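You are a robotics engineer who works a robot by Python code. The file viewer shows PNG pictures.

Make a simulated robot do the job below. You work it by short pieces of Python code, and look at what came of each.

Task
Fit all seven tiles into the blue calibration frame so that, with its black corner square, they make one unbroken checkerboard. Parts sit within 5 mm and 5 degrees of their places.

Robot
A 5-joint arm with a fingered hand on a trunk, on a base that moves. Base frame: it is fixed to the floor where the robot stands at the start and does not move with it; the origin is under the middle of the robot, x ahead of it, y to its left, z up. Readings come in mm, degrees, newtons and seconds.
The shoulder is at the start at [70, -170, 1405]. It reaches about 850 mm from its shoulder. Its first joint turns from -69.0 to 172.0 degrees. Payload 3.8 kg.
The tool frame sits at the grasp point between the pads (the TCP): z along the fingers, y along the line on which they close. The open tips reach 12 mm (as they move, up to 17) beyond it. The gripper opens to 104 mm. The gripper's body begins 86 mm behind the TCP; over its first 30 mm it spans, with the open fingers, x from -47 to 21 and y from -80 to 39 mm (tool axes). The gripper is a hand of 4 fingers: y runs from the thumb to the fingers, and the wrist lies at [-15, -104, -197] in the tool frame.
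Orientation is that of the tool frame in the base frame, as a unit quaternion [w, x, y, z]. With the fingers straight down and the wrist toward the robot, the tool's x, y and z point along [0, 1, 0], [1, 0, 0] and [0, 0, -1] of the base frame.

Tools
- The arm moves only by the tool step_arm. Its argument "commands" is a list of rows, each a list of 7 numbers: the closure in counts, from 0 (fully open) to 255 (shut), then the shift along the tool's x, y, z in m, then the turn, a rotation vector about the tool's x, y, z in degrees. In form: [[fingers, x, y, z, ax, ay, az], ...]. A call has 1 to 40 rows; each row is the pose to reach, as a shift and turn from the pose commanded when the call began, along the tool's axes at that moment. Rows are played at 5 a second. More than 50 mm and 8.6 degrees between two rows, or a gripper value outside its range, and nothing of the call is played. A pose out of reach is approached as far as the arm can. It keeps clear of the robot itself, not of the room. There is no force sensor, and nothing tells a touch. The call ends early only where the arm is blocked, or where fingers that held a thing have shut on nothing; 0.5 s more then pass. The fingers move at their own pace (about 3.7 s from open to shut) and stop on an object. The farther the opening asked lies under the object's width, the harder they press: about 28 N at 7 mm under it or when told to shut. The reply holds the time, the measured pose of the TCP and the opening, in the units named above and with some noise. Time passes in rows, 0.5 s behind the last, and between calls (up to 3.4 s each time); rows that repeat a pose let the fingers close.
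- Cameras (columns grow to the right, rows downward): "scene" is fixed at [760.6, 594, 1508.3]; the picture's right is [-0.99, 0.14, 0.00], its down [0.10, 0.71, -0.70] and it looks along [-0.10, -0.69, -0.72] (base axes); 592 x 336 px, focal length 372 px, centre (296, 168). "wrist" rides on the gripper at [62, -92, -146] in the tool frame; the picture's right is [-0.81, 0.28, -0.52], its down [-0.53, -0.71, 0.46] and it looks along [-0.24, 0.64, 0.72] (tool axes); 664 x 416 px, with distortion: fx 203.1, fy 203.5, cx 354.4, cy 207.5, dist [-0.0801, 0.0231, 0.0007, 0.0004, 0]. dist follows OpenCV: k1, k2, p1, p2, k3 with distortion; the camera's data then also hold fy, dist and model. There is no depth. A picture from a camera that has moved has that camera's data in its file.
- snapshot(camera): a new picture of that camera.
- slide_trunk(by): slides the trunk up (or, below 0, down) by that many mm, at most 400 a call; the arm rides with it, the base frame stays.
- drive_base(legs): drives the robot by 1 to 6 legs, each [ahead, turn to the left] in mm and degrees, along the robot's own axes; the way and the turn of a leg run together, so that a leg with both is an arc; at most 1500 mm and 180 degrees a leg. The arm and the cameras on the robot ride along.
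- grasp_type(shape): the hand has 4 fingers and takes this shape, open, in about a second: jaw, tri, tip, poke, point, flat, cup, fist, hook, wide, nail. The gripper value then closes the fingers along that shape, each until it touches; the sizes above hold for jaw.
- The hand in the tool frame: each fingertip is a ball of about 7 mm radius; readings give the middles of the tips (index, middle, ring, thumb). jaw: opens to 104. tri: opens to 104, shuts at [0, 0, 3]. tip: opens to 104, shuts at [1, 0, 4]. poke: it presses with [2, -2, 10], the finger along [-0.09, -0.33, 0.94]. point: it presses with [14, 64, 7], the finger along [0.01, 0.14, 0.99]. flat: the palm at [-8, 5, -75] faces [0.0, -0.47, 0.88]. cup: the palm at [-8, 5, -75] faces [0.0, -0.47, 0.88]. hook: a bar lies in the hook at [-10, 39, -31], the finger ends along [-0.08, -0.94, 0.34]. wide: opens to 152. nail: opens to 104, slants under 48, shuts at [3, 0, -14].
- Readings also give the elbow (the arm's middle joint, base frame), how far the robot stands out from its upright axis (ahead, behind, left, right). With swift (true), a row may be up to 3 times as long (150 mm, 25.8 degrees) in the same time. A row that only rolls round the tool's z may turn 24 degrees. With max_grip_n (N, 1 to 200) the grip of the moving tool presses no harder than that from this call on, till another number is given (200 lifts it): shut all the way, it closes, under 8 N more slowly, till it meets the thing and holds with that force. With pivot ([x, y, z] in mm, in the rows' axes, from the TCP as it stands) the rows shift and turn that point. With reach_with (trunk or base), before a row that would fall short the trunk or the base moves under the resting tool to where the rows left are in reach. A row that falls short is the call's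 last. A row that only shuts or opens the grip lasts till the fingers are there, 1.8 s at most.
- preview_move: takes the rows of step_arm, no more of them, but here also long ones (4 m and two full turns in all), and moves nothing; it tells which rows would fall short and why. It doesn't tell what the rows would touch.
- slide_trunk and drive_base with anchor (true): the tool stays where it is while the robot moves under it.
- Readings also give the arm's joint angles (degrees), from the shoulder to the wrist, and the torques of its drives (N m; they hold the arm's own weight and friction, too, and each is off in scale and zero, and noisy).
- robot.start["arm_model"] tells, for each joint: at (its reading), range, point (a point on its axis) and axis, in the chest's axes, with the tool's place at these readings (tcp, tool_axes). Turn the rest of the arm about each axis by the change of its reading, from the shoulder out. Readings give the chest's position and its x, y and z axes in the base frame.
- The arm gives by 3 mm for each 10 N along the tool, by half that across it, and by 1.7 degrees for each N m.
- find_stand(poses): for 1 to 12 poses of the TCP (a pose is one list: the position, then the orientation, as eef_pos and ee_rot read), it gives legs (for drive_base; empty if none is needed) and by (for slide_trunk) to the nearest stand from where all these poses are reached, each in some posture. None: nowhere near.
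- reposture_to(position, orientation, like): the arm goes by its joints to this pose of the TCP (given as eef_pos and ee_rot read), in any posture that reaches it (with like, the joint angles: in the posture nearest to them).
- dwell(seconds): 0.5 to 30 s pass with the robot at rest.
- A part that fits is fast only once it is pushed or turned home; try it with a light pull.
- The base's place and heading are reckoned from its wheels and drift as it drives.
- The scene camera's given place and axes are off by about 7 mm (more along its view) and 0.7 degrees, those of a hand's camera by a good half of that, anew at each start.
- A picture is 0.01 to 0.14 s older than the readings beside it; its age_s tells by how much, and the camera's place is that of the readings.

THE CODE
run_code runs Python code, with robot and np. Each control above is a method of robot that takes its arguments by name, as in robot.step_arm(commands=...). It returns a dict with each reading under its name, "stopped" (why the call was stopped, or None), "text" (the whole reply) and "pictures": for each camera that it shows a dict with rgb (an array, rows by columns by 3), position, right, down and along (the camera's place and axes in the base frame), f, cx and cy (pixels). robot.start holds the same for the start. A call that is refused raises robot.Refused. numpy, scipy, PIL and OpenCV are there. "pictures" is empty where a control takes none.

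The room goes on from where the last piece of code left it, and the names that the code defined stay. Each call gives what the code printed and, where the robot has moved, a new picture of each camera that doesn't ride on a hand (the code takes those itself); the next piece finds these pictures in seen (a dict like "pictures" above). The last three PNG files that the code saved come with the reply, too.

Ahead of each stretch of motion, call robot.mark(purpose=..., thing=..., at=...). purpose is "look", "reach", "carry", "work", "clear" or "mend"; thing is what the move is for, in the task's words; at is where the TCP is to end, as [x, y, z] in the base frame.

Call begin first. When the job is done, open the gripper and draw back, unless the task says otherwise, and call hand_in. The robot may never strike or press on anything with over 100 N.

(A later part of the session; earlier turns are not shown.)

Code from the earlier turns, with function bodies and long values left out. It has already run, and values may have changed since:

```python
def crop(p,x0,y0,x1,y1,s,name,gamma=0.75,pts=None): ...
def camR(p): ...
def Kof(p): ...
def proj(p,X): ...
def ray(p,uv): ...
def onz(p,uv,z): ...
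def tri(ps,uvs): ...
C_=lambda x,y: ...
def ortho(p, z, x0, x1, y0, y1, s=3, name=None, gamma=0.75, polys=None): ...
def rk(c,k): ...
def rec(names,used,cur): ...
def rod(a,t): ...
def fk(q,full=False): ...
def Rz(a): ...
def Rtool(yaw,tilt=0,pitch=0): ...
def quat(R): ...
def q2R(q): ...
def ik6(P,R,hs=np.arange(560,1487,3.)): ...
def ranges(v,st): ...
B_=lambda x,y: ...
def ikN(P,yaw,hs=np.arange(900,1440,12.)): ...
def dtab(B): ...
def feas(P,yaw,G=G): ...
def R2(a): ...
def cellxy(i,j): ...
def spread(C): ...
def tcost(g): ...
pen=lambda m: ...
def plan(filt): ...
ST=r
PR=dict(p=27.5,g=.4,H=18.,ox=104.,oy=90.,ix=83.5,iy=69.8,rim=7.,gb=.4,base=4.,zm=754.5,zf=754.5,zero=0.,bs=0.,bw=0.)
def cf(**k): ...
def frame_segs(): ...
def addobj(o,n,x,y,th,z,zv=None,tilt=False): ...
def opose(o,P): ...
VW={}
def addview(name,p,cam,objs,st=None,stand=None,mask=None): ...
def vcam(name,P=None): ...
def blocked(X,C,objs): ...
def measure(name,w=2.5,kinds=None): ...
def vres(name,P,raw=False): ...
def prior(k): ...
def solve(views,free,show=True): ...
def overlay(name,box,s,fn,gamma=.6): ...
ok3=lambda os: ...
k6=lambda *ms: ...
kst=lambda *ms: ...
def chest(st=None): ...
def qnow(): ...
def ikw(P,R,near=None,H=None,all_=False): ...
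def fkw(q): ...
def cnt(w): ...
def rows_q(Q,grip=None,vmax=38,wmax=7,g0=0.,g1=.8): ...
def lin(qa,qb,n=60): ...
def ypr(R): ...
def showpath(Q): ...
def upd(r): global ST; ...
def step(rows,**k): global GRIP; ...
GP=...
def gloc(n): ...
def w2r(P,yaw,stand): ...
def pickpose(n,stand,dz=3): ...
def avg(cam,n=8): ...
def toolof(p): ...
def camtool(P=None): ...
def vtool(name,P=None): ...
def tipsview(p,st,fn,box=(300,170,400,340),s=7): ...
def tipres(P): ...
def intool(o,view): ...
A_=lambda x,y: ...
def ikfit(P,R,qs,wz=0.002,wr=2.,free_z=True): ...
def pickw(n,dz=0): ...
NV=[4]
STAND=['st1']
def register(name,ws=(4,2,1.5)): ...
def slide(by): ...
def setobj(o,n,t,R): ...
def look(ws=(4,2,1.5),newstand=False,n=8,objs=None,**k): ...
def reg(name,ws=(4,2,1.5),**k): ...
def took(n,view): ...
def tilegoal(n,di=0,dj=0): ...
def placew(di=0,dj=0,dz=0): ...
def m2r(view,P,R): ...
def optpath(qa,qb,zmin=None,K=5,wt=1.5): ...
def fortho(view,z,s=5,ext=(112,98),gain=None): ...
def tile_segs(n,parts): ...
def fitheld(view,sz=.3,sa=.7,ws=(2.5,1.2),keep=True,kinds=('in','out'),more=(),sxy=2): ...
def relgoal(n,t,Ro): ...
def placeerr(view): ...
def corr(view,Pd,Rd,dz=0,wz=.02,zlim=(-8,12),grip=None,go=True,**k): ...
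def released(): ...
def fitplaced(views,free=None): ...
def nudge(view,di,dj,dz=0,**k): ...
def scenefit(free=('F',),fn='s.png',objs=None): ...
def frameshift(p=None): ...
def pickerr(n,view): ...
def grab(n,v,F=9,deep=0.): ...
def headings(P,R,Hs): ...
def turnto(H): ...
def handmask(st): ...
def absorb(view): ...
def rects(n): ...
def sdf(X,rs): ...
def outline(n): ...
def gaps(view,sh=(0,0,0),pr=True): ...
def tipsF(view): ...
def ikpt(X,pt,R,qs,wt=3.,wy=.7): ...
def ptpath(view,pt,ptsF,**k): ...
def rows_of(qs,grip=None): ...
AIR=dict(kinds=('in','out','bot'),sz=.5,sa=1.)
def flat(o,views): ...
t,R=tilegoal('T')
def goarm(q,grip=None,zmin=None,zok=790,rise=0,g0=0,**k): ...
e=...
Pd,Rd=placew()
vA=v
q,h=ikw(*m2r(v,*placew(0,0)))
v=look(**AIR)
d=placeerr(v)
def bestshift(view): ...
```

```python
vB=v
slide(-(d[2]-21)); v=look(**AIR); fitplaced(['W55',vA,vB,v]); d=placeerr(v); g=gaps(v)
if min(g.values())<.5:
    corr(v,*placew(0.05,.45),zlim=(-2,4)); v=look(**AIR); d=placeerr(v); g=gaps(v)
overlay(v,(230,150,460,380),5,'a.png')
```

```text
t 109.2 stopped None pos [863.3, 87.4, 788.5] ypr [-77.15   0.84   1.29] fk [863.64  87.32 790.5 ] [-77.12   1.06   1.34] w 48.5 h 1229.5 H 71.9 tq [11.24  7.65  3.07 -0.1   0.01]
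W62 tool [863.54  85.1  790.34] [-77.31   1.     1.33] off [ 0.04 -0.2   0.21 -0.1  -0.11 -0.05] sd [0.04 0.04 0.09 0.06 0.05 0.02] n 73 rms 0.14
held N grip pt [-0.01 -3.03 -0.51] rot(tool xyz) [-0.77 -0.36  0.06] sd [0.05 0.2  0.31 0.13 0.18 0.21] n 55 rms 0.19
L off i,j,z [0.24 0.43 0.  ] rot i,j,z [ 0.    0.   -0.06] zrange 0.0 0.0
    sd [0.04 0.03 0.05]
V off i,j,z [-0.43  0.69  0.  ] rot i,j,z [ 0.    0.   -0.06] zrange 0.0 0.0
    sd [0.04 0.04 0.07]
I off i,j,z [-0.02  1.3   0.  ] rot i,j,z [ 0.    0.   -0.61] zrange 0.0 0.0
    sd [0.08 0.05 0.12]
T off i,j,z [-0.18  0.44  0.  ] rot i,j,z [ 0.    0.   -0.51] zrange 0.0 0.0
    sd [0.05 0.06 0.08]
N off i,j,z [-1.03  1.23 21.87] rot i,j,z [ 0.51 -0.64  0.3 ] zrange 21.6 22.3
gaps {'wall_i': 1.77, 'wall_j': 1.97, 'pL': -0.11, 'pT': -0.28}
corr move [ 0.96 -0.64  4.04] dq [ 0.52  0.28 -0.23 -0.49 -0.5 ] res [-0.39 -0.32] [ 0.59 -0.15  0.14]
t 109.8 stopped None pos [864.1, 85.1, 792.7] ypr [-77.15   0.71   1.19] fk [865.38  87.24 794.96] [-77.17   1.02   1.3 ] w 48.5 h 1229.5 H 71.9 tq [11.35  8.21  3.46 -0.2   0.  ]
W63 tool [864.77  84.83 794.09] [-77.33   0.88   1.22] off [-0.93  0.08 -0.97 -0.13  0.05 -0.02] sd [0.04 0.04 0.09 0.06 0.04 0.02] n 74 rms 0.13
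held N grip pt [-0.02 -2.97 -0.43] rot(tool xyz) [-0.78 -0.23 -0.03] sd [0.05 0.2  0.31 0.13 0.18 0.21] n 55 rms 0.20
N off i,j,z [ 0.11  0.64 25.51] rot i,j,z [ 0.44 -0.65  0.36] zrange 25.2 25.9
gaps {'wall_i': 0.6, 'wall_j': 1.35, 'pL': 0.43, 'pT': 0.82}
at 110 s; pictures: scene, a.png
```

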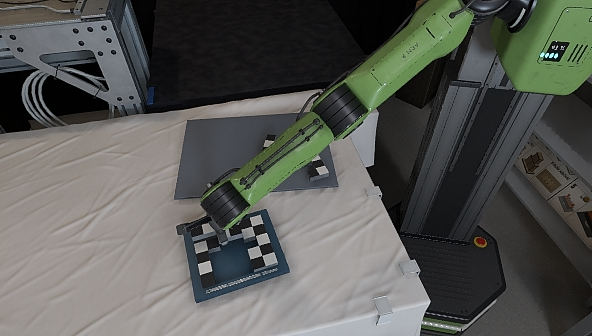

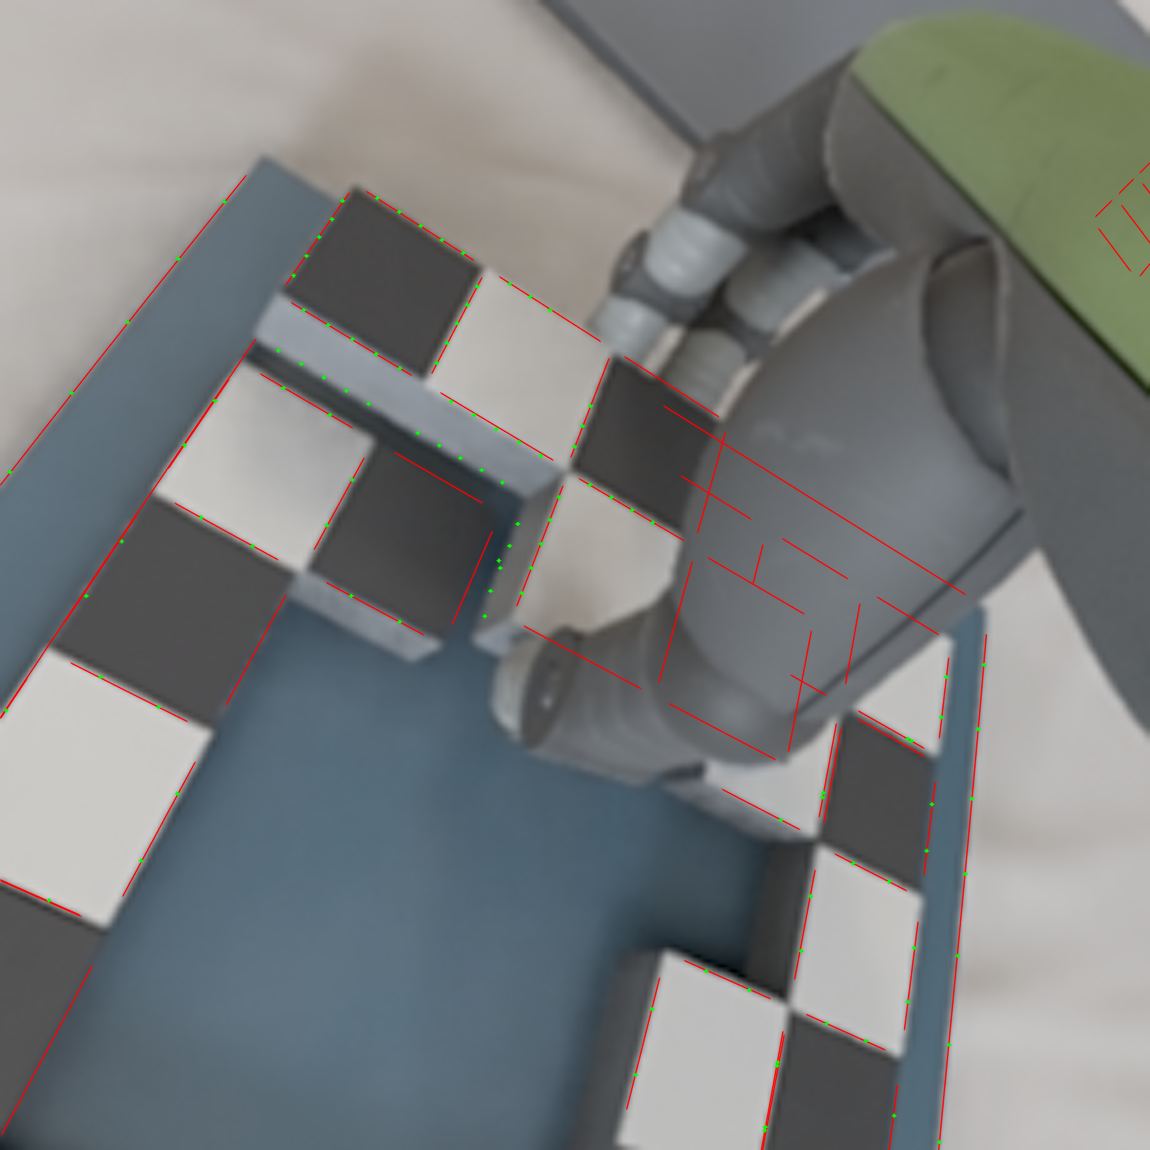

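```python
slide(-(d[2]-10.5)); v=look(sz=.7,sa=1.5); d=placeerr(v); g=gaps(v)
if d[2]<13 and min(g['wall_i'],g['wall_j'])>.25:
    slide(-(vtool(v)[0][2]-769.8)); v=look(sz=.7,sa=1.5); d=placeerr(v); g=gaps(v)
overlay(v,(230,150,460,380),5,'a.png')
```

```text
t 110.7 stopped None pos [864.7, 87.1, 778.6] ypr [-77.15   0.84   1.29] fk [864.17  85.89 778.18] [-77.11   0.97   1.34] w 48.5 h 1214.8 H 71.9 tq [10.95  7.97  3.11 -0.05  0.06]
W64 tool [865.14  84.4  779.21] [-77.32   1.01   1.34] off [-0.32  0.93 -0.75 -0.19 -0.08  0.01] sd [0.03 0.03 0.09 0.06 0.05 0.02] n 70 rms 0.13
held N grip pt [ 0.03 -2.93 -0.34] rot(tool xyz) [-0.6  -0.13  0.15] sd [0.07 0.27 0.43 0.16 0.25 0.29] n 40 rms 1.01
N off i,j,z [ 0.48  0.17 10.56] rot i,j,z [ 0.74 -0.87  0.19] zrange 10.2 11.1
gaps {'wall_i': 0.3, 'wall_j': 0.95, 'pL': 0.76, 'pT': 0.72}
t 111.4 stopped None pos [864.1, 86.1, 771.4] ypr [-77.15   0.95   1.28] fk [864.21  86.38 770.81] [-77.17   1.     1.22] w 48.9 h 1204.7 H 71.9 tq [10.98  7.03  3.47  0.07  0.09]
W65 tool [864.4   83.89 771.22] [-77.4    0.89   1.23] off [ 0.12  0.64  0.25 -0.12 -0.12 -0.11] sd [0.03 0.03 0.06 0.05 0.03 0.02] n 73 rms 0.10
held N grip pt [ 0.42 -3.36 -0.26] rot(tool xyz) [-1.5  -1.12  0.91] sd [0.06 0.28 0.43 0.15 0.26 0.28] n 40 rms 0.33
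N off i,j,z [-0.31 -0.13  2.4 ] rot i,j,z [-0.26  0.24 -0.65] zrange 2.3 2.5
gaps {'wall_i': 1.14, 'wall_j': 0.07, 'pL': 1.22, 'pT': 0.8}
at 111 s; pictures: scene, a.png
```

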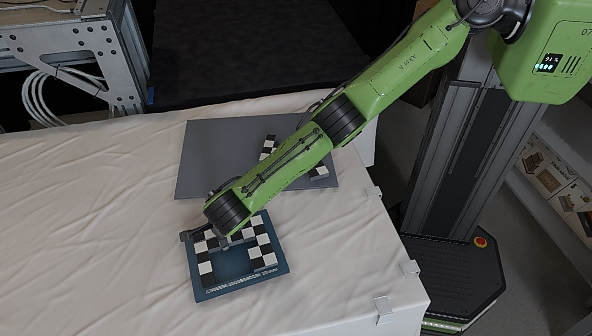

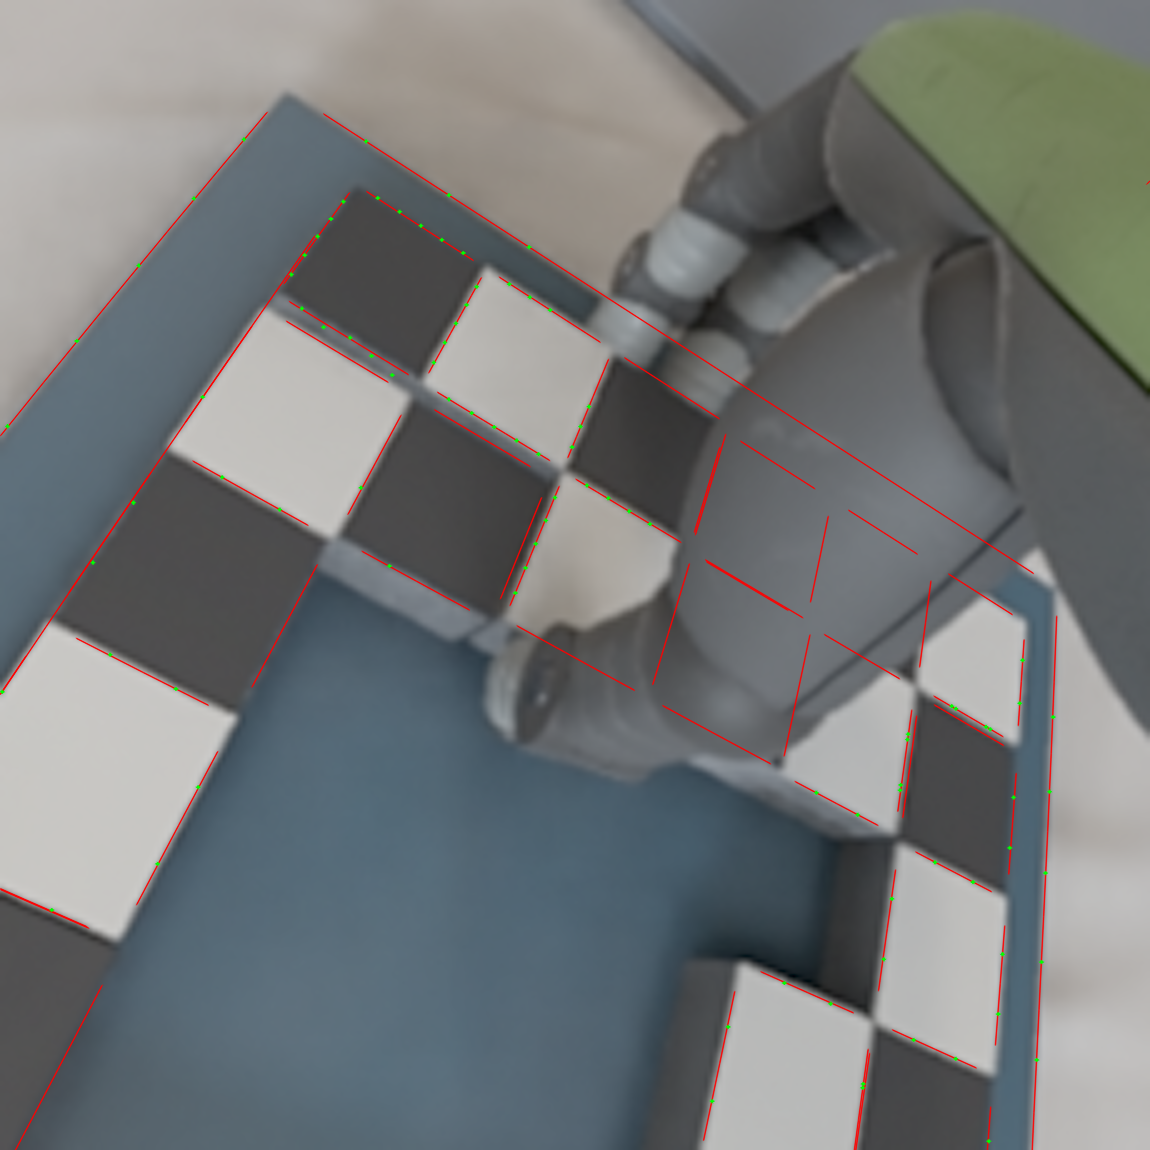

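```python
robot.mark(purpose='clear',thing='N-shaped tile',at=[864,86,870])
step([[cnt(64),0,0,0,0,0,0]]); print(ST['fingertips']); released(); v=look(); fitplaced([v],['pN']); d=flat('pN',[v]); print(tipsF(v))
headings(*m2r(v,*pickw('U')),range(36,50,2))
overlay(v,(230,150,460,380),5,'a.png')
```

```text
t 112.9 stopped None pos [863.5, 87.8, 772.2] ypr [-77.15   0.82   1.18] fk [863.2   87.66 770.72] [-77.09   0.95   1.24] w 66.0 h 1205.0 H 71.9 tq [ 9.34  7.89  2.63 -0.08  0.03]
[[9.1, 38.9, 3.3], [-8.8, 39.4, 4.8], [-24.6, -7.0, -56.2], [0.1, -40.1, 2.9]]
W66 tool [864.01  85.24 771.7 ] [-77.36   1.01   1.32] off [-0.42  0.73  0.12  0.02 -0.15 -0.16] sd [0.03 0.02 0.05 0.05 0.03 0.01] n 101 rms 0.20
N off i,j,z [-0.12  1.49  0.  ] rot i,j,z [ 0.    0.   -1.55] zrange 0.0 0.0
    sd [0.06 0.15 0.14]
N off i,j,z [-0.29  1.02 -0.72] rot i,j,z [-0.18  0.32 -1.92] zrange -0.9 -0.6
   6dof sd [0.07 0.36 0.5  0.27 0.36 0.39]
[[ 26.02 -82.69  14.51]
 [  8.15 -83.25  12.68]
 [ -8.97 -38.36  74.45]
 [ 16.58  -3.77  16.57]]
  H 36 [(array([-64., 123., 135., -61., 142.]), 1149), (array([-19.,  21.,  91., -39.,  35.]), 1386)]
  H 38 [(array([-63., 117., 135., -61., 137.]), 1153), (array([-22.,  24.,  95., -42.,  40.]), 1369)]
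  H 40 [(array([-62., 110., 135., -61., 132.]), 1158), (array([-25.,  28., 100., -44.,  45.]), 1352)]
  H 42 [(array([-60., 102., 134., -61., 125.]), 1165), (array([-28.,  32., 104., -46.,  51.]), 1334)]
  H 44 [(array([-58.,  93., 133., -61., 118.]), 1176), (array([-32.,  37., 109., -49.,  58.]), 1314)]
  H 46 [(array([-55.,  82., 131., -60., 108.]), 1191), (array([-37.,  44., 114., -52.,  67.]), 1288)]
  H 48 []
at 113 s; pictures: scene, a.png
```

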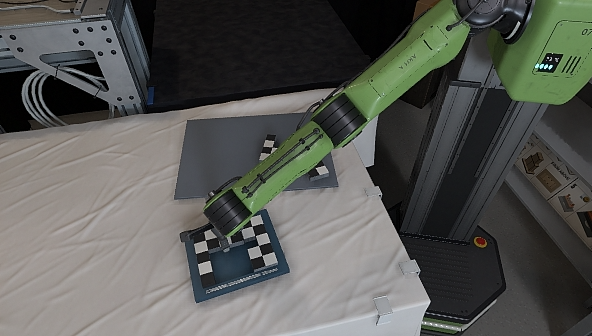

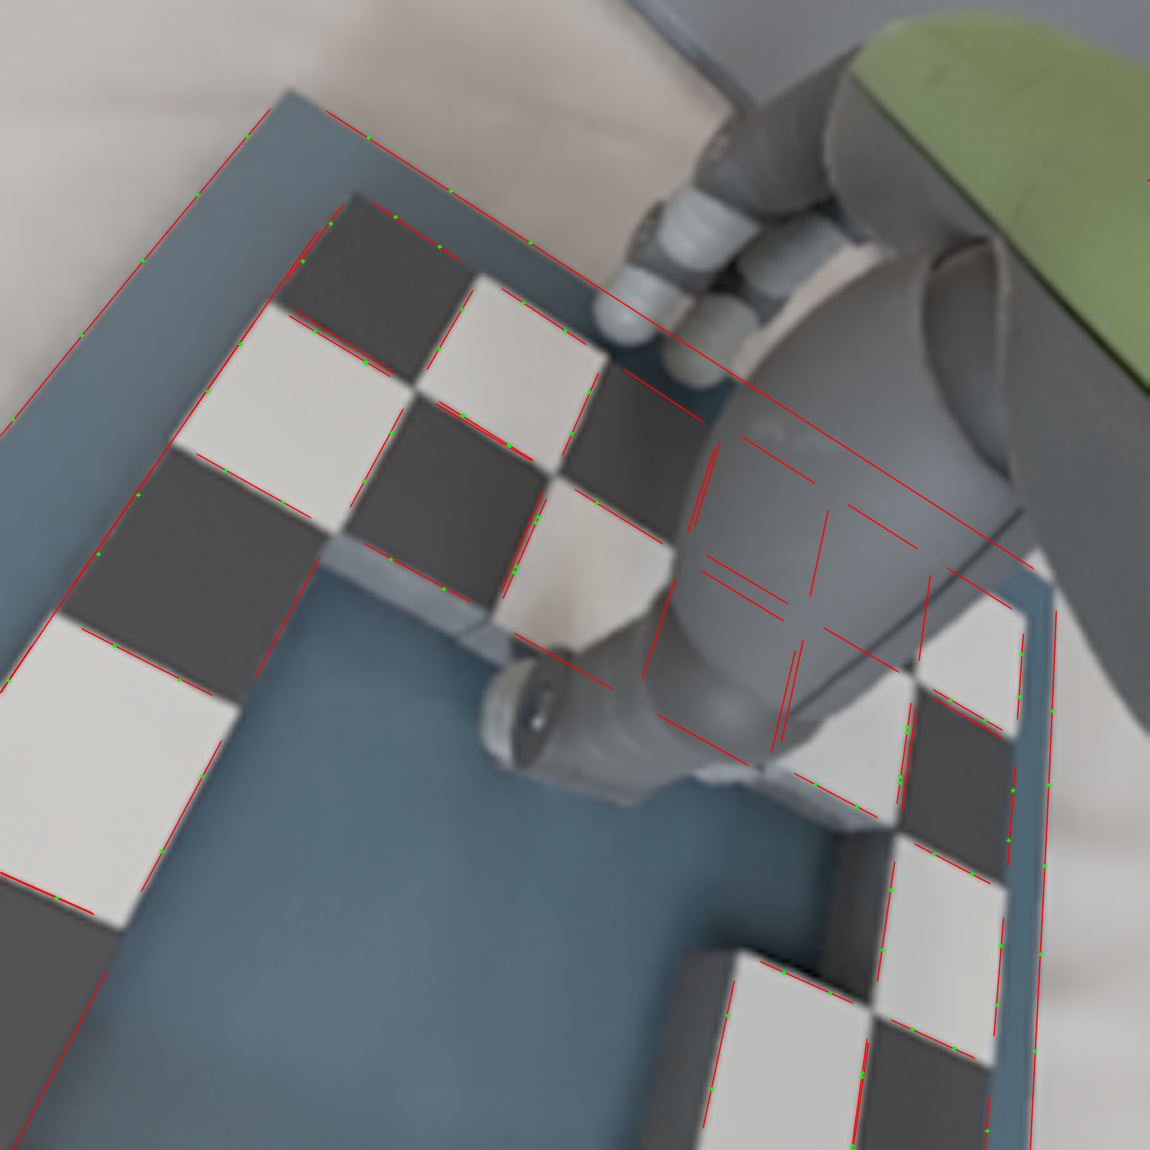

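```python
robot.mark(purpose='work',thing='N-shaped tile',at=[865,79,771])
qs=ptpath(v,np.array([.1,-40.1,2.9]),[(16.5,-8,16.3),(16.5,-10.6,16.2)])
step(rows_of(qs)); v=look(); fitplaced([v]); print(tipsF(v))
overlay(v,(230,150,460,380),5,'a.png')
```

```text
(16.5, -8, 16.3) [ 38.3  43.3  34.  -97.7 115.2] [863.5  83.4 770.7] [-77.91   0.82   0.95] [ 0.01  0.01 -0.  ]
(16.5, -10.6, 16.2) [ 38.4  43.5  33.6 -97.8 115.3] [863.8  80.8 770.7] [-78.31   0.72   0.78] [ 0.01  0.01 -0.01]
t 113.8 stopped None pos [864.8, 81.1, 771.5] ypr [-78.3    0.57   1.09] fk [865.44  80.76 771.7 ] [-78.31   0.58   1.06] w 66.9 h 1205.3 H 71.9 tq [ 8.21  7.92  1.4  -0.46  0.06]
W67 tool [864.71  79.51 771.62] [-78.64   0.57   1.17] off [-0.83  0.1   0.47  0.09 -0.07 -0.15] sd [0.03 0.02 0.06 0.05 0.03 0.02] n 94 rms 0.15
L off i,j,z [0.04 0.57 0.  ] rot i,j,z [ 0.    0.   -0.29] zrange 0.0 0.0
    sd [0.06 0.07 0.07]
V off i,j,z [-0.48  0.78  0.  ] rot i,j,z [ 0.    0.   -0.24] zrange 0.0 0.0
    sd [0.19 0.12 0.36]
I off i,j,z [-0.07  1.37  0.  ] rot i,j,z [ 0.    0.   -0.46] zrange 0.0 0.0
    sd [0.13 0.13 0.2 ]
T off i,j,z [-0.23  0.49  0.  ] rot i,j,z [ 0.    0.   -0.44] zrange 0.0 0.0
    sd [0.12 0.12 0.19]
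N off i,j,z [-0.02 -0.47  0.  ] rot i,j,z [ 0.   0.  -0.2] zrange 0.0 0.0
    sd [0.07 0.18 0.15]
[[ 24.55 -88.57  14.61]
 [  7.55 -89.36  13.3 ]
 [ -9.9  -42.92  72.63]
 [ 16.87  -9.45  16.47]]
at 114 s; pictures: scene, a.png
```

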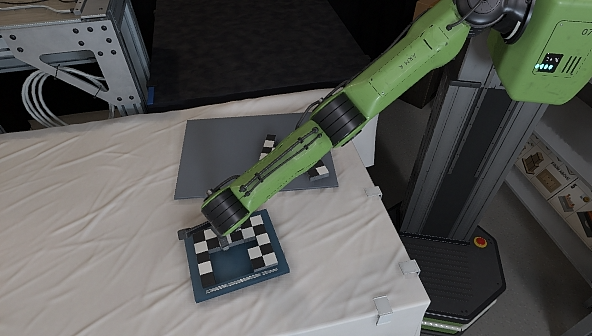

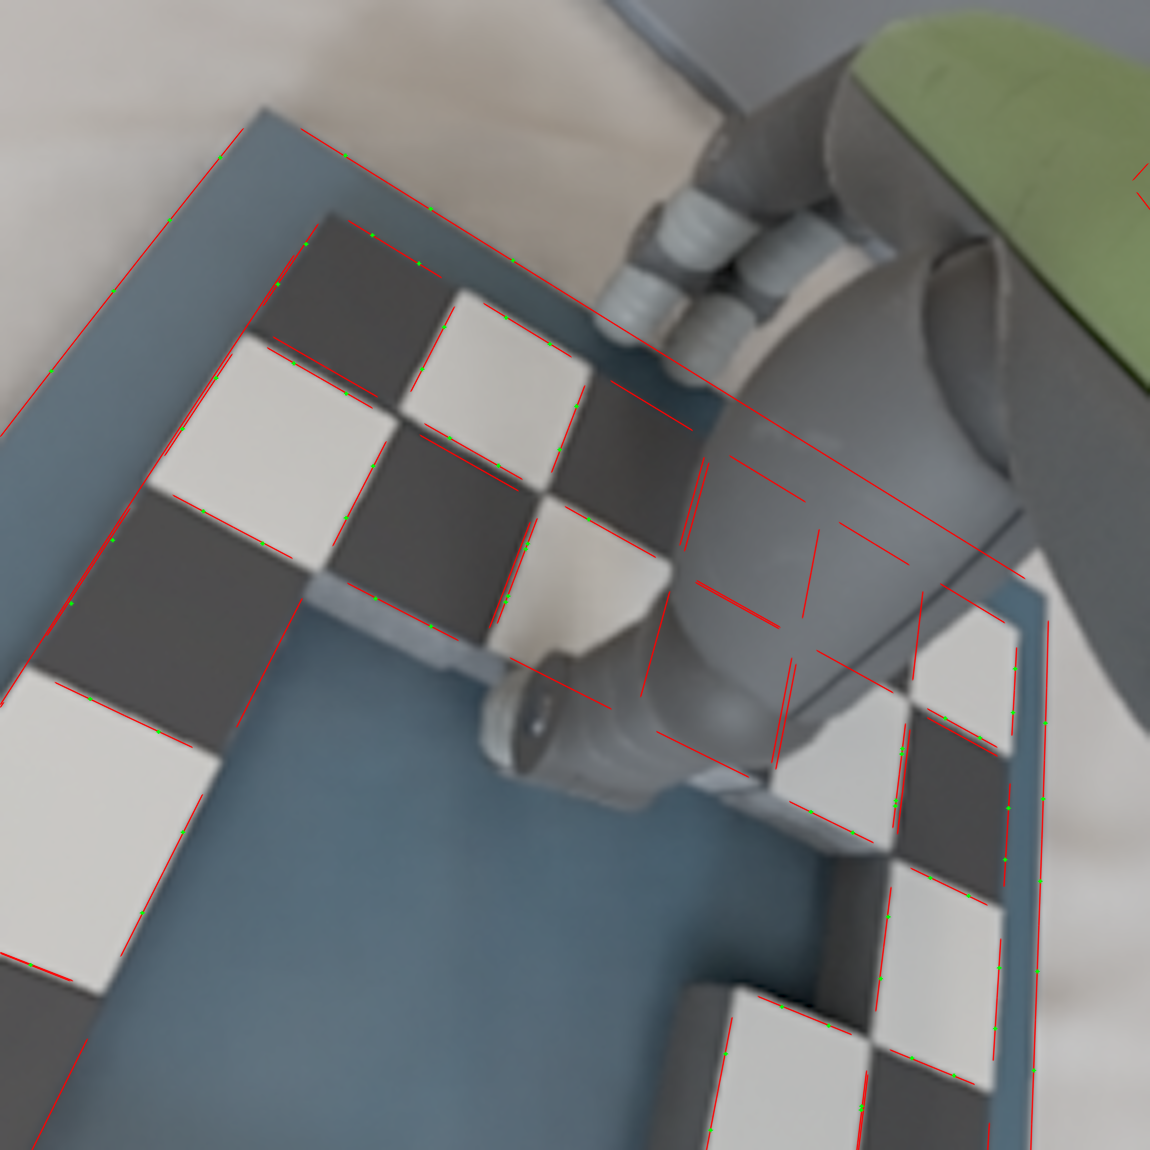

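```python
robot.mark(purpose='clear',thing='N-shaped tile',at=[864,85,930])
qs=ptpath(v,np.array([.1,-40.1,2.9]),[(16.8,-4.5,20)])
step(rows_of(qs)); slide(1358-ST['chest position'][2]); v=look(); fitplaced([v]); absorb(v); vTop=v
GP['U']=((2.06,3.5),-90,3); Pd,Rd=pickw('U')
robot.mark(purpose='reach',thing='U-shaped tile',at=[float(x) for x in Pd])
turnto(43.5); v=look(ws=(6,4,2,1.5),newstand=True); absorb(v)
q,h=ikw(*m2r(v,Pd,Rd),near=np.array([-30,35,105,-48,55])); print(q,h)
goarm(q,cnt(70)); v=look(); e=pickerr('U',v); print(ST['fingertips'])
overlay(v,(200,100,500,380),4,'a.png')
```

```text
(16.8, -4.5, 20) [ 38.9  43.4  34.1 -98.3 115. ] [864.5  85.6 775.2] [-78.06   0.68   1.25] [-0. -0.  0.]
t 114.5 stopped None pos [864.3, 84.5, 771.6] ypr [-78.3    0.58   1.21] fk [863.8   84.06 772.3 ] [-78.31   0.61   1.16] w 64.5 h 1205.0 H 71.9 tq [11.38  7.77  3.25 -0.23 -0.01]
t 116.9 stopped None pos [865.3, 84.1, 924.3] ypr [-78.3    0.6    1.32] fk [864.39  83.84 924.85] [-78.33   0.64   1.26] w 64.6 h 1355.9 H 71.9 tq [11.36  8.33  3.68 -0.24  0.  ]
W68 tool [864.79  82.33 924.6 ] [-78.61   0.54   1.33] off [-0.94  0.38 -1.04 -0.07 -0.07 -0.08] sd [0.15 0.16 0.11 0.05 0.05 0.02] n 133 rms 0.10
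L off i,j,z [0.02 0.78 0.  ] rot i,j,z [ 0.    0.   -0.25] zrange 0.0 0.0
    sd [0.09 0.08 0.11]
V off i,j,z [-0.5   0.53  0.  ] rot i,j,z [0.   0.   0.02] zrange 0.0 0.0
    sd [0.1  0.08 0.16]
I off i,j,z [0.01 1.24 0.  ] rot i,j,z [ 0.   0.  -0.5] zrange 0.0 0.0
    sd [0.16 0.1  0.23]
T off i,j,z [-0.03  0.23  0.  ] rot i,j,z [ 0.    0.   -0.62] zrange 0.0 0.0
    sd [0.41 0.28 0.66]
N off i,j,z [ 0.16 -0.54  0.  ] rot i,j,z [0.   0.   0.72] zrange 0.0 0.0
    sd [0.11 0.15 0.15]
t 118.8 stopped None pos [860.6, -279.5, 924.7] ypr [-106.56    0.63    1.25] fk [ 859.14 -279.86  925.39] [-106.46    0.65    1.23] w 64.6 h 1355.9 H 44.1 tq [10.88  7.4   3.51 -0.24  0.06]
W69 tool [ 859.44 -278.83  925.35] [-106.5     0.55    1.3 ] off [ 0.28  1.74  0.06 -0.08  0.05  0.14] sd [0.27 0.41 0.58 0.13 0.09 0.04] n 37 rms 0.06
[-32.47  37.6  109.77 -49.65  58.79] 1310.2634437338013
rows 20 zmin 813 tilt 1 every row is in reach
t 124.0 stopped None pos [618.4, -140.9, 811.5] ypr [13.49  0.25  0.05] fk [ 617.74 -142.12  812.58] [13.53  0.27  0.  ] w 71.5 h 1355.9 H 44.1 tq [0.24 5.66 3.23 0.44 0.06]
W70 tool [ 619.25 -141.66  813.57] [13.55  0.13  0.16] off [1.6  1.51 1.06 0.12 0.12 0.05] sd [0.08 0.05 0.15 0.03 0.02 0.01] n 173 rms 0.10
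grip point (top) from tcp [ 1.28 -0.41 46.62] yaw err 0.04 tilt [0.13 0.16]
[[9.5, 41.9, 4.7], [-9.2, 42.5, 3.9], [-25.5, -7.3, -54.2], [0.2, -43.2, 3.1]]
at 124 s; pictures: scene, a.png
```

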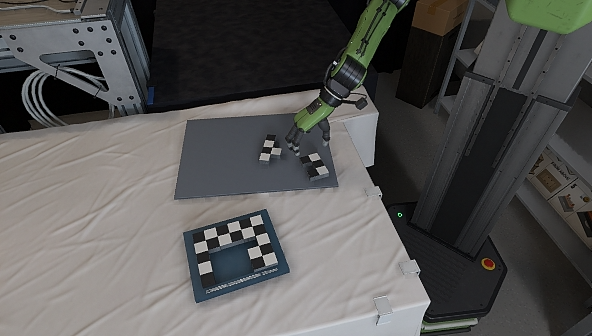

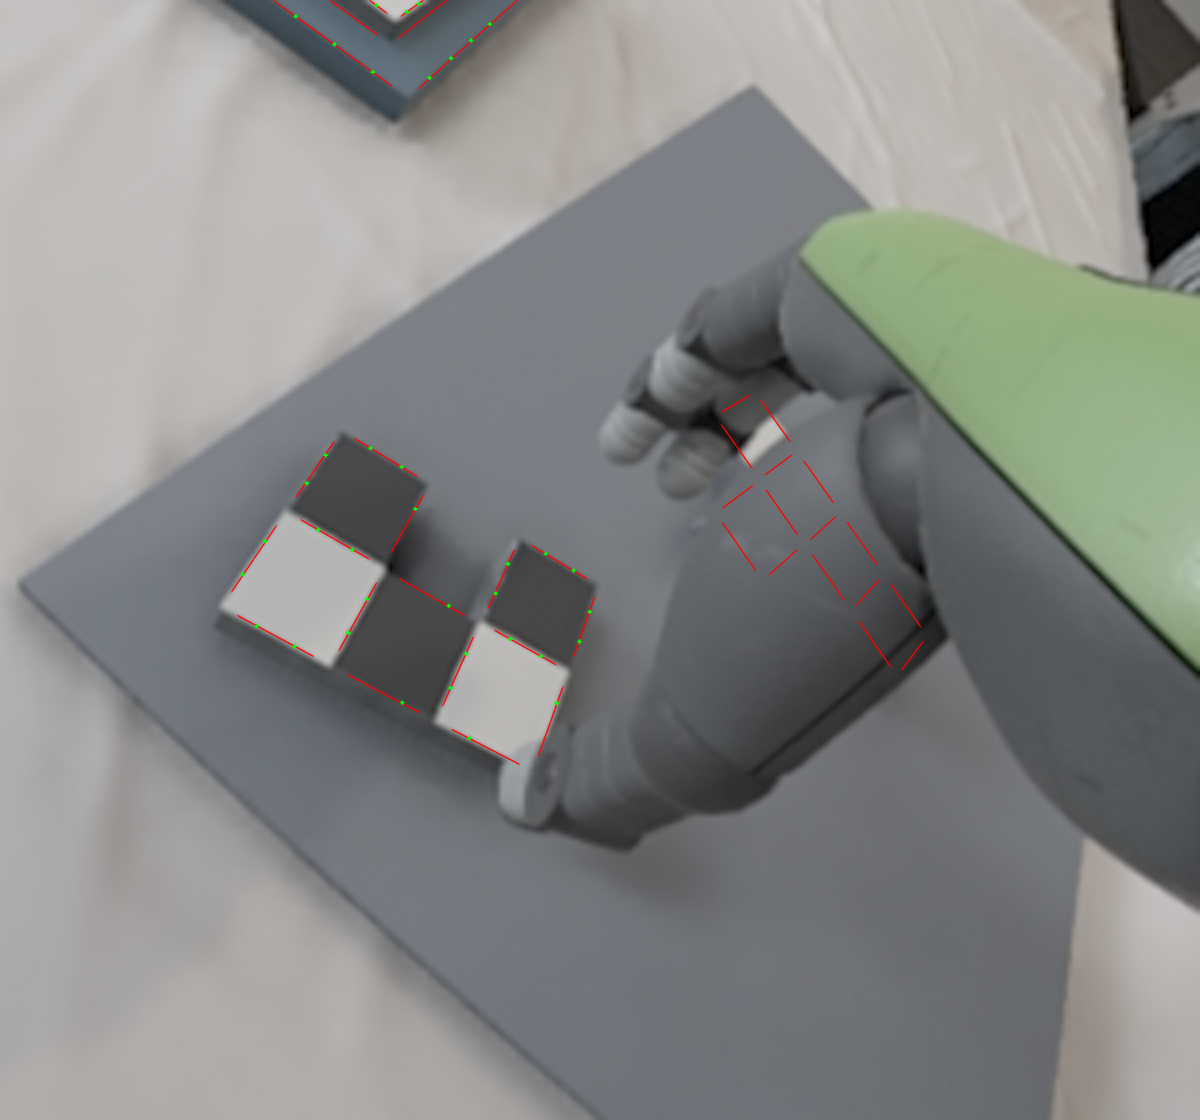

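```python
slide(-e[2]-.6); v=look(); e=pickerr('U',v)
assert -1.2<e[0]<4 and abs(e[1])<3
step([[255,0,0,0,0,0,0]],max_grip_n=14); print(ST['fingertips']); took('U',v); v=look()
Pd,Rd=placew()
robot.mark(purpose='carry',thing='U-shaped tile',at=[float(x) for x in Pd])
assert ST['grip_width']>45
slide(18); v=look(sz=1,sa=4); fitheld(v,sz=1,sa=4,ws=(4,2.5,1.2)); print(ST['fingertips']); overlay(v,(240,150,420,340),6,'a.png')
```

```text
t 125.1 stopped None pos [619.5, -141.6, 766.0] ypr [13.56  0.25  0.05] fk [ 617.98 -141.98  765.41] [13.61  0.2  -0.01] w 71.5 h 1308.3 H 44.1 tq [ 0.59  5.53  3.18  0.43 -0.02]
W71 tool [ 619.01 -141.34  766.65] [13.59  0.12  0.14] off [ 1.13  1.29 -0.6   0.05 -0.01  0.07] sd [0.1  0.04 0.14 0.03 0.02 0.01] n 156 rms 0.11
grip point (top) from tcp [ 0.91 -0.24 -0.3 ] yaw err -0.01 tilt [0.12 0.14]
t 126.8 stopped None pos [619.7, -141.5, 765.6] ypr [13.56  0.25  0.05] fk [ 618.26 -141.33  765.06] [13.55  0.33 -0.04] w 48.7 h 1308.3 H 44.1 tq [0.52 5.5  3.56 0.35 0.01]
[[8.2, 31.0, 4.8], [-9.0, 30.9, 4.1], [-24.7, -7.2, -60.1], [0.0, -33.8, 2.7]]
W72 tool [ 619.12 -141.24  766.45] [13.58  0.13  0.16] off [ 0.97  1.21 -0.38  0.02  0.01  0.07] sd [0.28 0.24 0.26 0.03 0.03 0.05] n 136 rms 0.11
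held U grip pt [ 0.91 -1.75 -1.04] rot(tool xyz) [-0.24 -0.65  0.41] sd [0.12 0.04 0.16 0.08 0.16 0.15] n 57 rms 0.12
t 127.8 stopped None pos [618.7, -142.6, 782.1] ypr [13.49  0.25  0.05] fk [ 618.63 -142.58  783.04] [13.55  0.15  0.07] w 48.5 h 1326.7 H 44.1 tq [0.07 5.66 3.86 0.31 0.08]
W73 tool [ 619.43 -141.49  783.44] [13.55  0.13  0.16] off [ 0.32  0.88  0.97  0.04 -0.09  0.  ] sd [0.26 0.21 0.27 0.03 0.03 0.04] n 150 rms 0.11
held U grip pt [ 0.92 -2.44 -1.33] rot(tool xyz) [-0.24 -1.85  1.03] sd [0.12 0.04 0.18 0.08 0.17 0.15] n 57 rms 0.09
held U grip pt [ 0.93 -2.44 -1.35] rot(tool xyz) [-0.23 -1.86  1.04] sd [0.12 0.04 0.18 0.08 0.17 0.15] n 57 rms 0.09
[[8.7, 29.6, 4.6], [-8.5, 29.9, 3.7], [-25.0, -4.5, -66.5], [-0.3, -35.0, 2.6]]
at 128 s; pictures: scene, a.png
```

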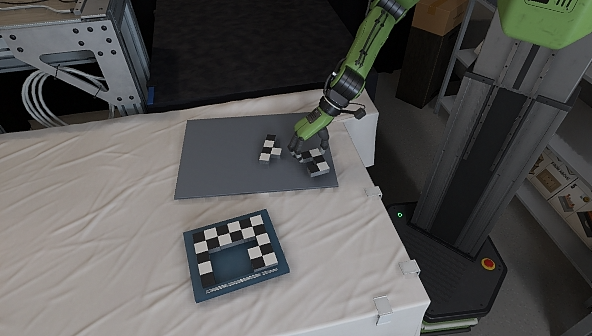

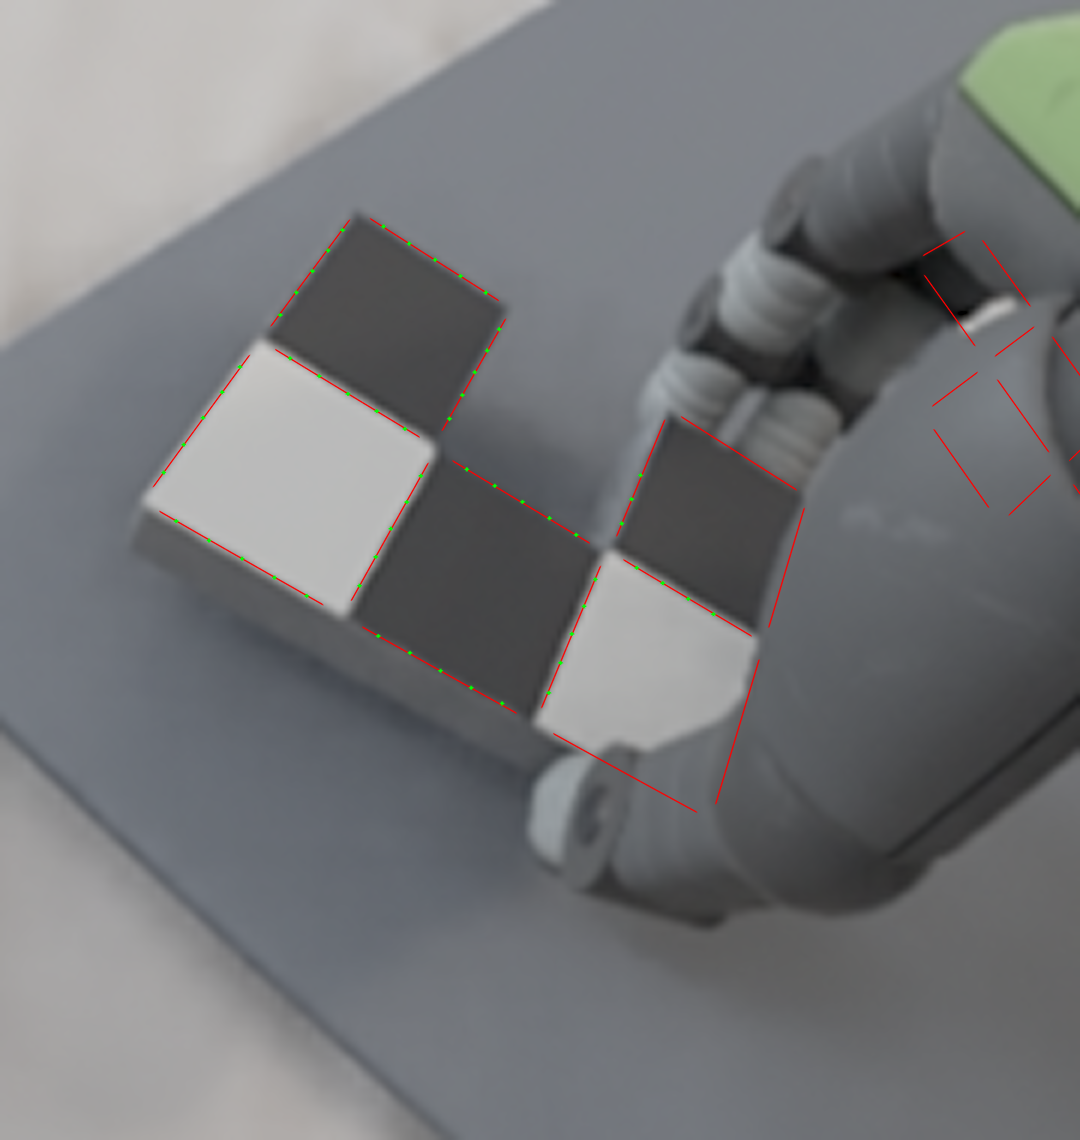

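```python
slide(30); v=look(**AIR)
headings(*m2r(v,*placew()),np.arange(73,82))
```

```text
t 128.8 stopped None pos [620.2, -143.6, 812.4] ypr [13.49  0.25  0.05] fk [ 617.8  -142.35  813.72] [13.58  0.2  -0.02] w 48.5 h 1356.9 H 44.1 tq [0.02 5.58 3.78 0.31 0.06]
W74 tool [ 619.59 -141.73  813.9 ] [13.52  0.1   0.16] off [ 1.4   0.66  1.21 -0.09  0.   -0.04] sd [0.26 0.21 0.32 0.03 0.03 0.04] n 147 rms 0.11
held U grip pt [ 0.92 -2.44 -1.34] rot(tool xyz) [-0.27 -1.89  1.06] sd [0.11 0.04 0.17 0.08 0.17 0.14] n 65 rms 0.21
  H 73 []
  H 74 []
  H 75 [(array([  36.,   42.,   53., -115.,  119.]), 1150)]
  H 76 [(array([  35.,   40.,   45., -107.,  121.]), 1194)]
  H 77 [(array([  36.,   40.,   39., -102.,  122.]), 1218)]
  H 78 [(array([ 36.,  40.,  34., -98., 123.]), 1235)]
  H 79 [(array([ 37.,  40.,  29., -94., 123.]), 1247)]
  H 80 [(array([ 38.,  41.,  25., -91., 124.]), 1256)]
  H 81 [(array([ 38.,  41.,  21., -88., 124.]), 1263)]
at 129 s; pictures: scene
```

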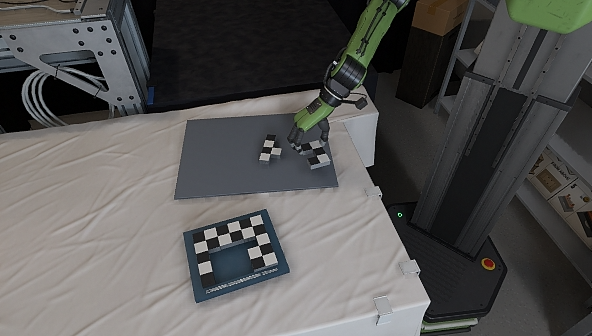

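```python
turnto(78); v=look(ws=(6,4,2,1.5),newstand=True,**AIR); absorb(v); vA=v
q,h=ikw(*m2r(v,*placew(-.4,-1.5))); print(q,h)
goarm(q); v=look(**AIR); d=placeerr(v); vB=v
slide(-(d[2]-23)); v=look(**AIR); fitplaced([vTop,vA,vB,v]); d=placeerr(v); g=gaps(v)
overlay(v,(200,120,460,380),5,'a.png')
```

```text
t 131.0 stopped None pos [566.2, 137.6, 812.4] ypr [47.8   0.26 -0.02] fk [564.65 139.04 813.61] [47.79  0.13  0.01] w 48.2 h 1356.8 H 78.6 tq [0.01 5.11 3.47 0.5  0.03]
Traceback (most recent call last):
  File "code25", line 31, in reg
    register(name,ws); v['mask']=m0
    ~~~~~~~~^^^^^^^^^
  File "code22", line 33, in register
    measure(name,w,('in','out','fo') if w>2 else TOP); sd=solve([name],k6(name),False)
                                                          ~~~~~^^^^^^^^^^^^^^^^^^^^^^^
  File "code17", line 157, in solve
    s=least_squares(f,x0,jac,method='lm',max_nfev=12,ftol=1e-4); PR.update(zip(free,s.x))
  File "code17", line 152, in f
    r=np.concatenate([r for n in views for r in vres(n,P).values()])
ValueError: need at least one array to concatenate
at 131 s; pictures: scene
```

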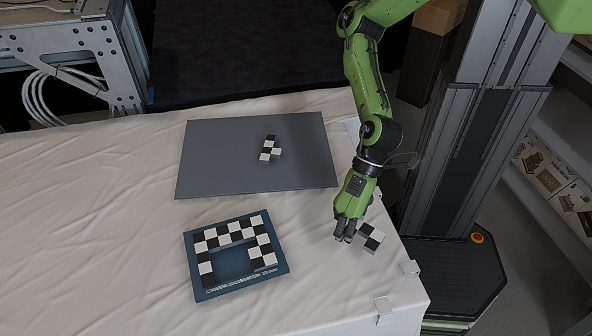

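```python
v='W%d'%NV[0]
for k in 'xyc': PR[STAND[-1]+'.'+k]=PR[VW[vTop]['stand']+'.'+k]
VW[v]['mask']=handmask(ST); fitheld(v,**AIR)
q,h=ikw(*m2r(v,*placew(-.4,-1.5))); print(q,h)
goarm(q); v=look(ws=(6,4,2,1.5),**AIR); absorb(v); d=placeerr(v); vB=v
slide(-(d[2]-23)); v=look(**AIR); fitplaced([vTop,vB,v]); d=placeerr(v); g=gaps(v)
overlay(v,(200,120,460,380),5,'a.png')
```

```text
held U grip pt [ 0.92 -2.21 -0.96] rot(tool xyz) [-0.26 -1.31  0.74] sd [0.09 0.07 0.15 0.07 0.14 0.13] n 70 rms 0.15
[ 37.11  40.4   32.47 -97.96 122.54] 1232.2980543629285
rows 20 zmin 814 tilt 1 every row is in reach
t 136.0 stopped None pos [815.7, 162.7, 893.4] ypr [-76.79   1.29   0.2 ] fk [813.94 161.77 893.04] [-76.85   1.22   0.17] w 48.2 h 1356.8 H 78.5 tq [11.75  8.06  2.98 -0.19  0.02]
W76 tool [816.73 159.44 893.07] [-77.1    1.21   0.31] off [ 0.3  -0.61  0.4  -0.08 -0.   -0.17] sd [0.28 0.23 0.13 0.09 0.1  0.05] n 51 rms 0.10
held U grip pt [ 0.84 -2.34 -1.04] rot(tool xyz) [-0.69 -1.38  0.54] sd [0.05 0.1  0.16 0.09 0.18 0.15] n 65 rms 0.20
U off i,j,z [ -0.58  -1.09 124.9 ] rot i,j,z [-0.37  0.17  0.01] zrange 124.7 125.1
t 137.8 stopped None pos [816.3, 162.5, 790.6] ypr [-76.79   1.29   0.2 ] fk [815.36 162.44 792.45] [-76.83   1.3    0.23] w 48.2 h 1254.0 H 78.5 tq [11.58  7.22  3.23 -0.13  0.02]
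W77 tool [816.97 159.6  792.6 ] [-77.11   1.22   0.31] off [ 1.37 -0.61 -0.78  0.03 -0.03  0.09] sd [0.08 0.05 0.07 0.06 0.06 0.03] n 83 rms 0.12
held U grip pt [ 0.87 -2.33 -1.09] rot(tool xyz) [-1.18 -1.05  0.31] sd [0.06 0.1  0.17 0.11 0.22 0.2 ] n 63 rms 0.22
L off i,j,z [0.09 0.67 0.  ] rot i,j,z [ 0.   0.  -0.2] zrange 0.0 0.0
    sd [0.05 0.05 0.07]
V off i,j,z [-0.44  0.65  0.  ] rot i,j,z [ 0.    0.   -0.11] zrange 0.0 0.0
    sd [0.07 0.07 0.14]
I off i,j,z [0.02 1.3  0.  ] rot i,j,z [ 0.    0.   -0.54] zrange 0.0 0.0
    sd [0.16 0.1  0.23]
T off i,j,z [-0.03  0.3   0.  ] rot i,j,z [ 0.    0.   -0.66] zrange 0.0 0.0
    sd [0.18 0.17 0.34]
N off i,j,z [ 0.12 -0.46  0.  ] rot i,j,z [0.   0.   0.54] zrange 0.0 0.0
    sd [0.07 0.11 0.12]
U off i,j,z [-0.19 -1.03 24.63] rot i,j,z [-0.86 -0.2   0.2 ] zrange 24.4 25.0
gaps {'wall_j': 1.74, '#': 0.7, 'pL': 1.27, 'pV': 1.14}
at 138 s; pictures: scene, a.png
```

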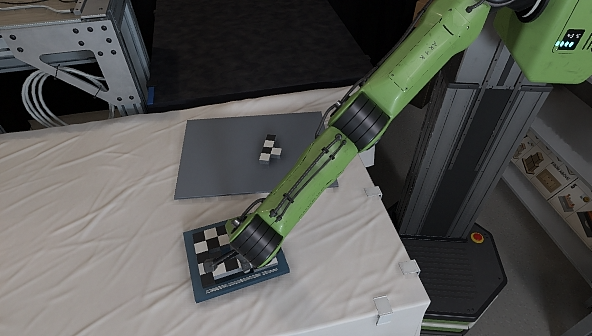

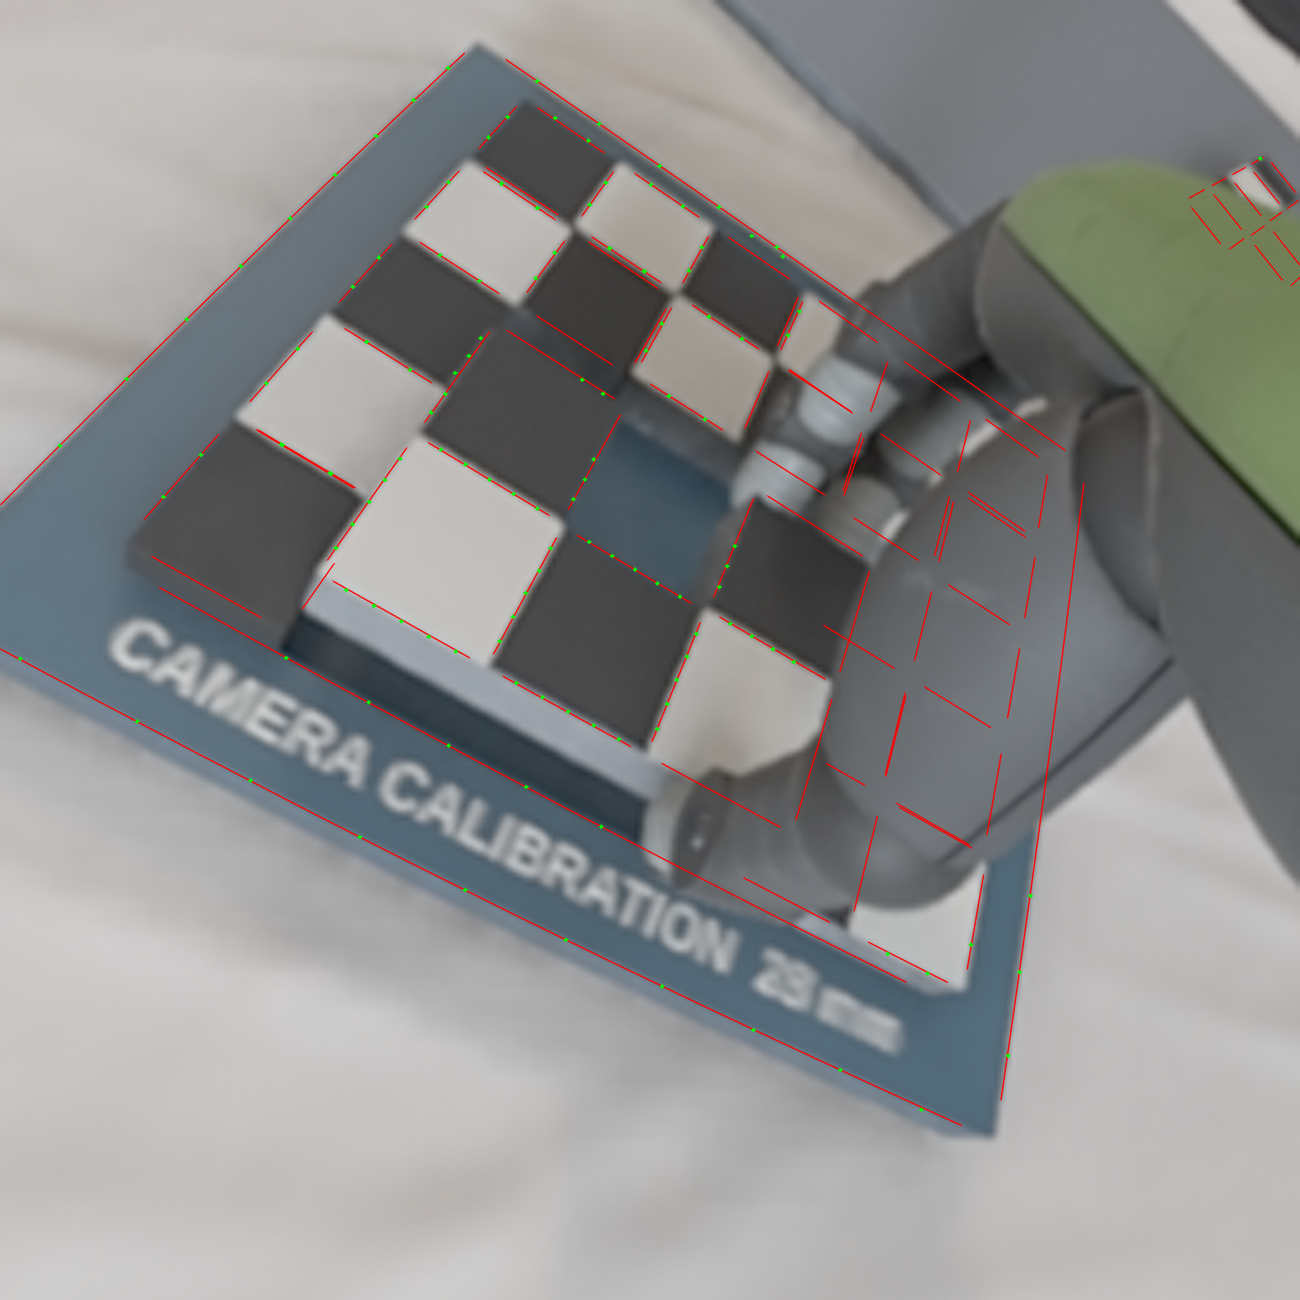

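```python
slide(-(d[2]-10.5)); v=look(sz=.7,sa=1.5); d=placeerr(v); g=gaps(v)
if d[2]<13 and min(g['wall_i'],g['wall_j'])>.25:
    slide(-(vtool(v)[0][2]-770.0)); v=look(sz=.7,sa=1.5); d=placeerr(v); g=gaps(v)
overlay(v,(200,120,460,380),5,'a.png')
```

```text
t 138.7 stopped None pos [815.7, 163.4, 778.3] ypr [-76.79   1.29   0.2 ] fk [814.61 162.88 778.09] [-76.85   1.24   0.17] w 48.2 h 1240.8 H 78.5 tq [10.93  7.28  3.09 -0.14  0.06]
W78 tool [816.69 159.37 778.74] [-77.14   1.2    0.25] off [ 0.19 -1.2  -0.73 -0.08  0.   -0.08] sd [0.05 0.04 0.06 0.02 0.04 0.02] n 84 rms 0.11
held U grip pt [ 0.98 -2.21 -0.92] rot(tool xyz) [-0.59 -0.68 -0.03] sd [0.1  0.13 0.21 0.17 0.31 0.2 ] n 47 rms 0.37
U off i,j,z [-0.33 -1.03 10.77] rot i,j,z [-0.33 -0.52  0.54] zrange 10.5 11.1
gaps {'wall_j': 1.5, '#': 0.84, 'pL': 1.24, 'pV': 0.86}
t 139.6 stopped None pos [815.8, 162.0, 770.0] ypr [-76.79   1.31   0.31] fk [815.32 162.78 769.71] [-76.84   1.3    0.23] w 47.9 h 1231.2 H 78.5 tq [11.34  6.67  2.97  0.05  0.02]
W79 tool [817.24 160.02 770.26] [-77.14   1.24   0.34] off [-0.23  0.11  0.99  0.03  0.02 -0.11] sd [0.04 0.04 0.05 0.02 0.03 0.02] n 88 rms 0.10
held U grip pt [ 0.85 -1.86 -0.53] rot(tool xyz) [-0.16  0.78 -1.68] sd [0.09 0.15 0.22 0.14 0.27 0.24] n 45 rms 0.41
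U off i,j,z [0.54 0.06 2.62] rot i,j,z [ 0.18 -2.03  2.19] zrange 1.6 3.6
gaps {'wall_j': -0.76, '#': -0.08, 'pL': -0.45, 'pV': 1.07}
at 140 s; pictures: scene, a.png
```

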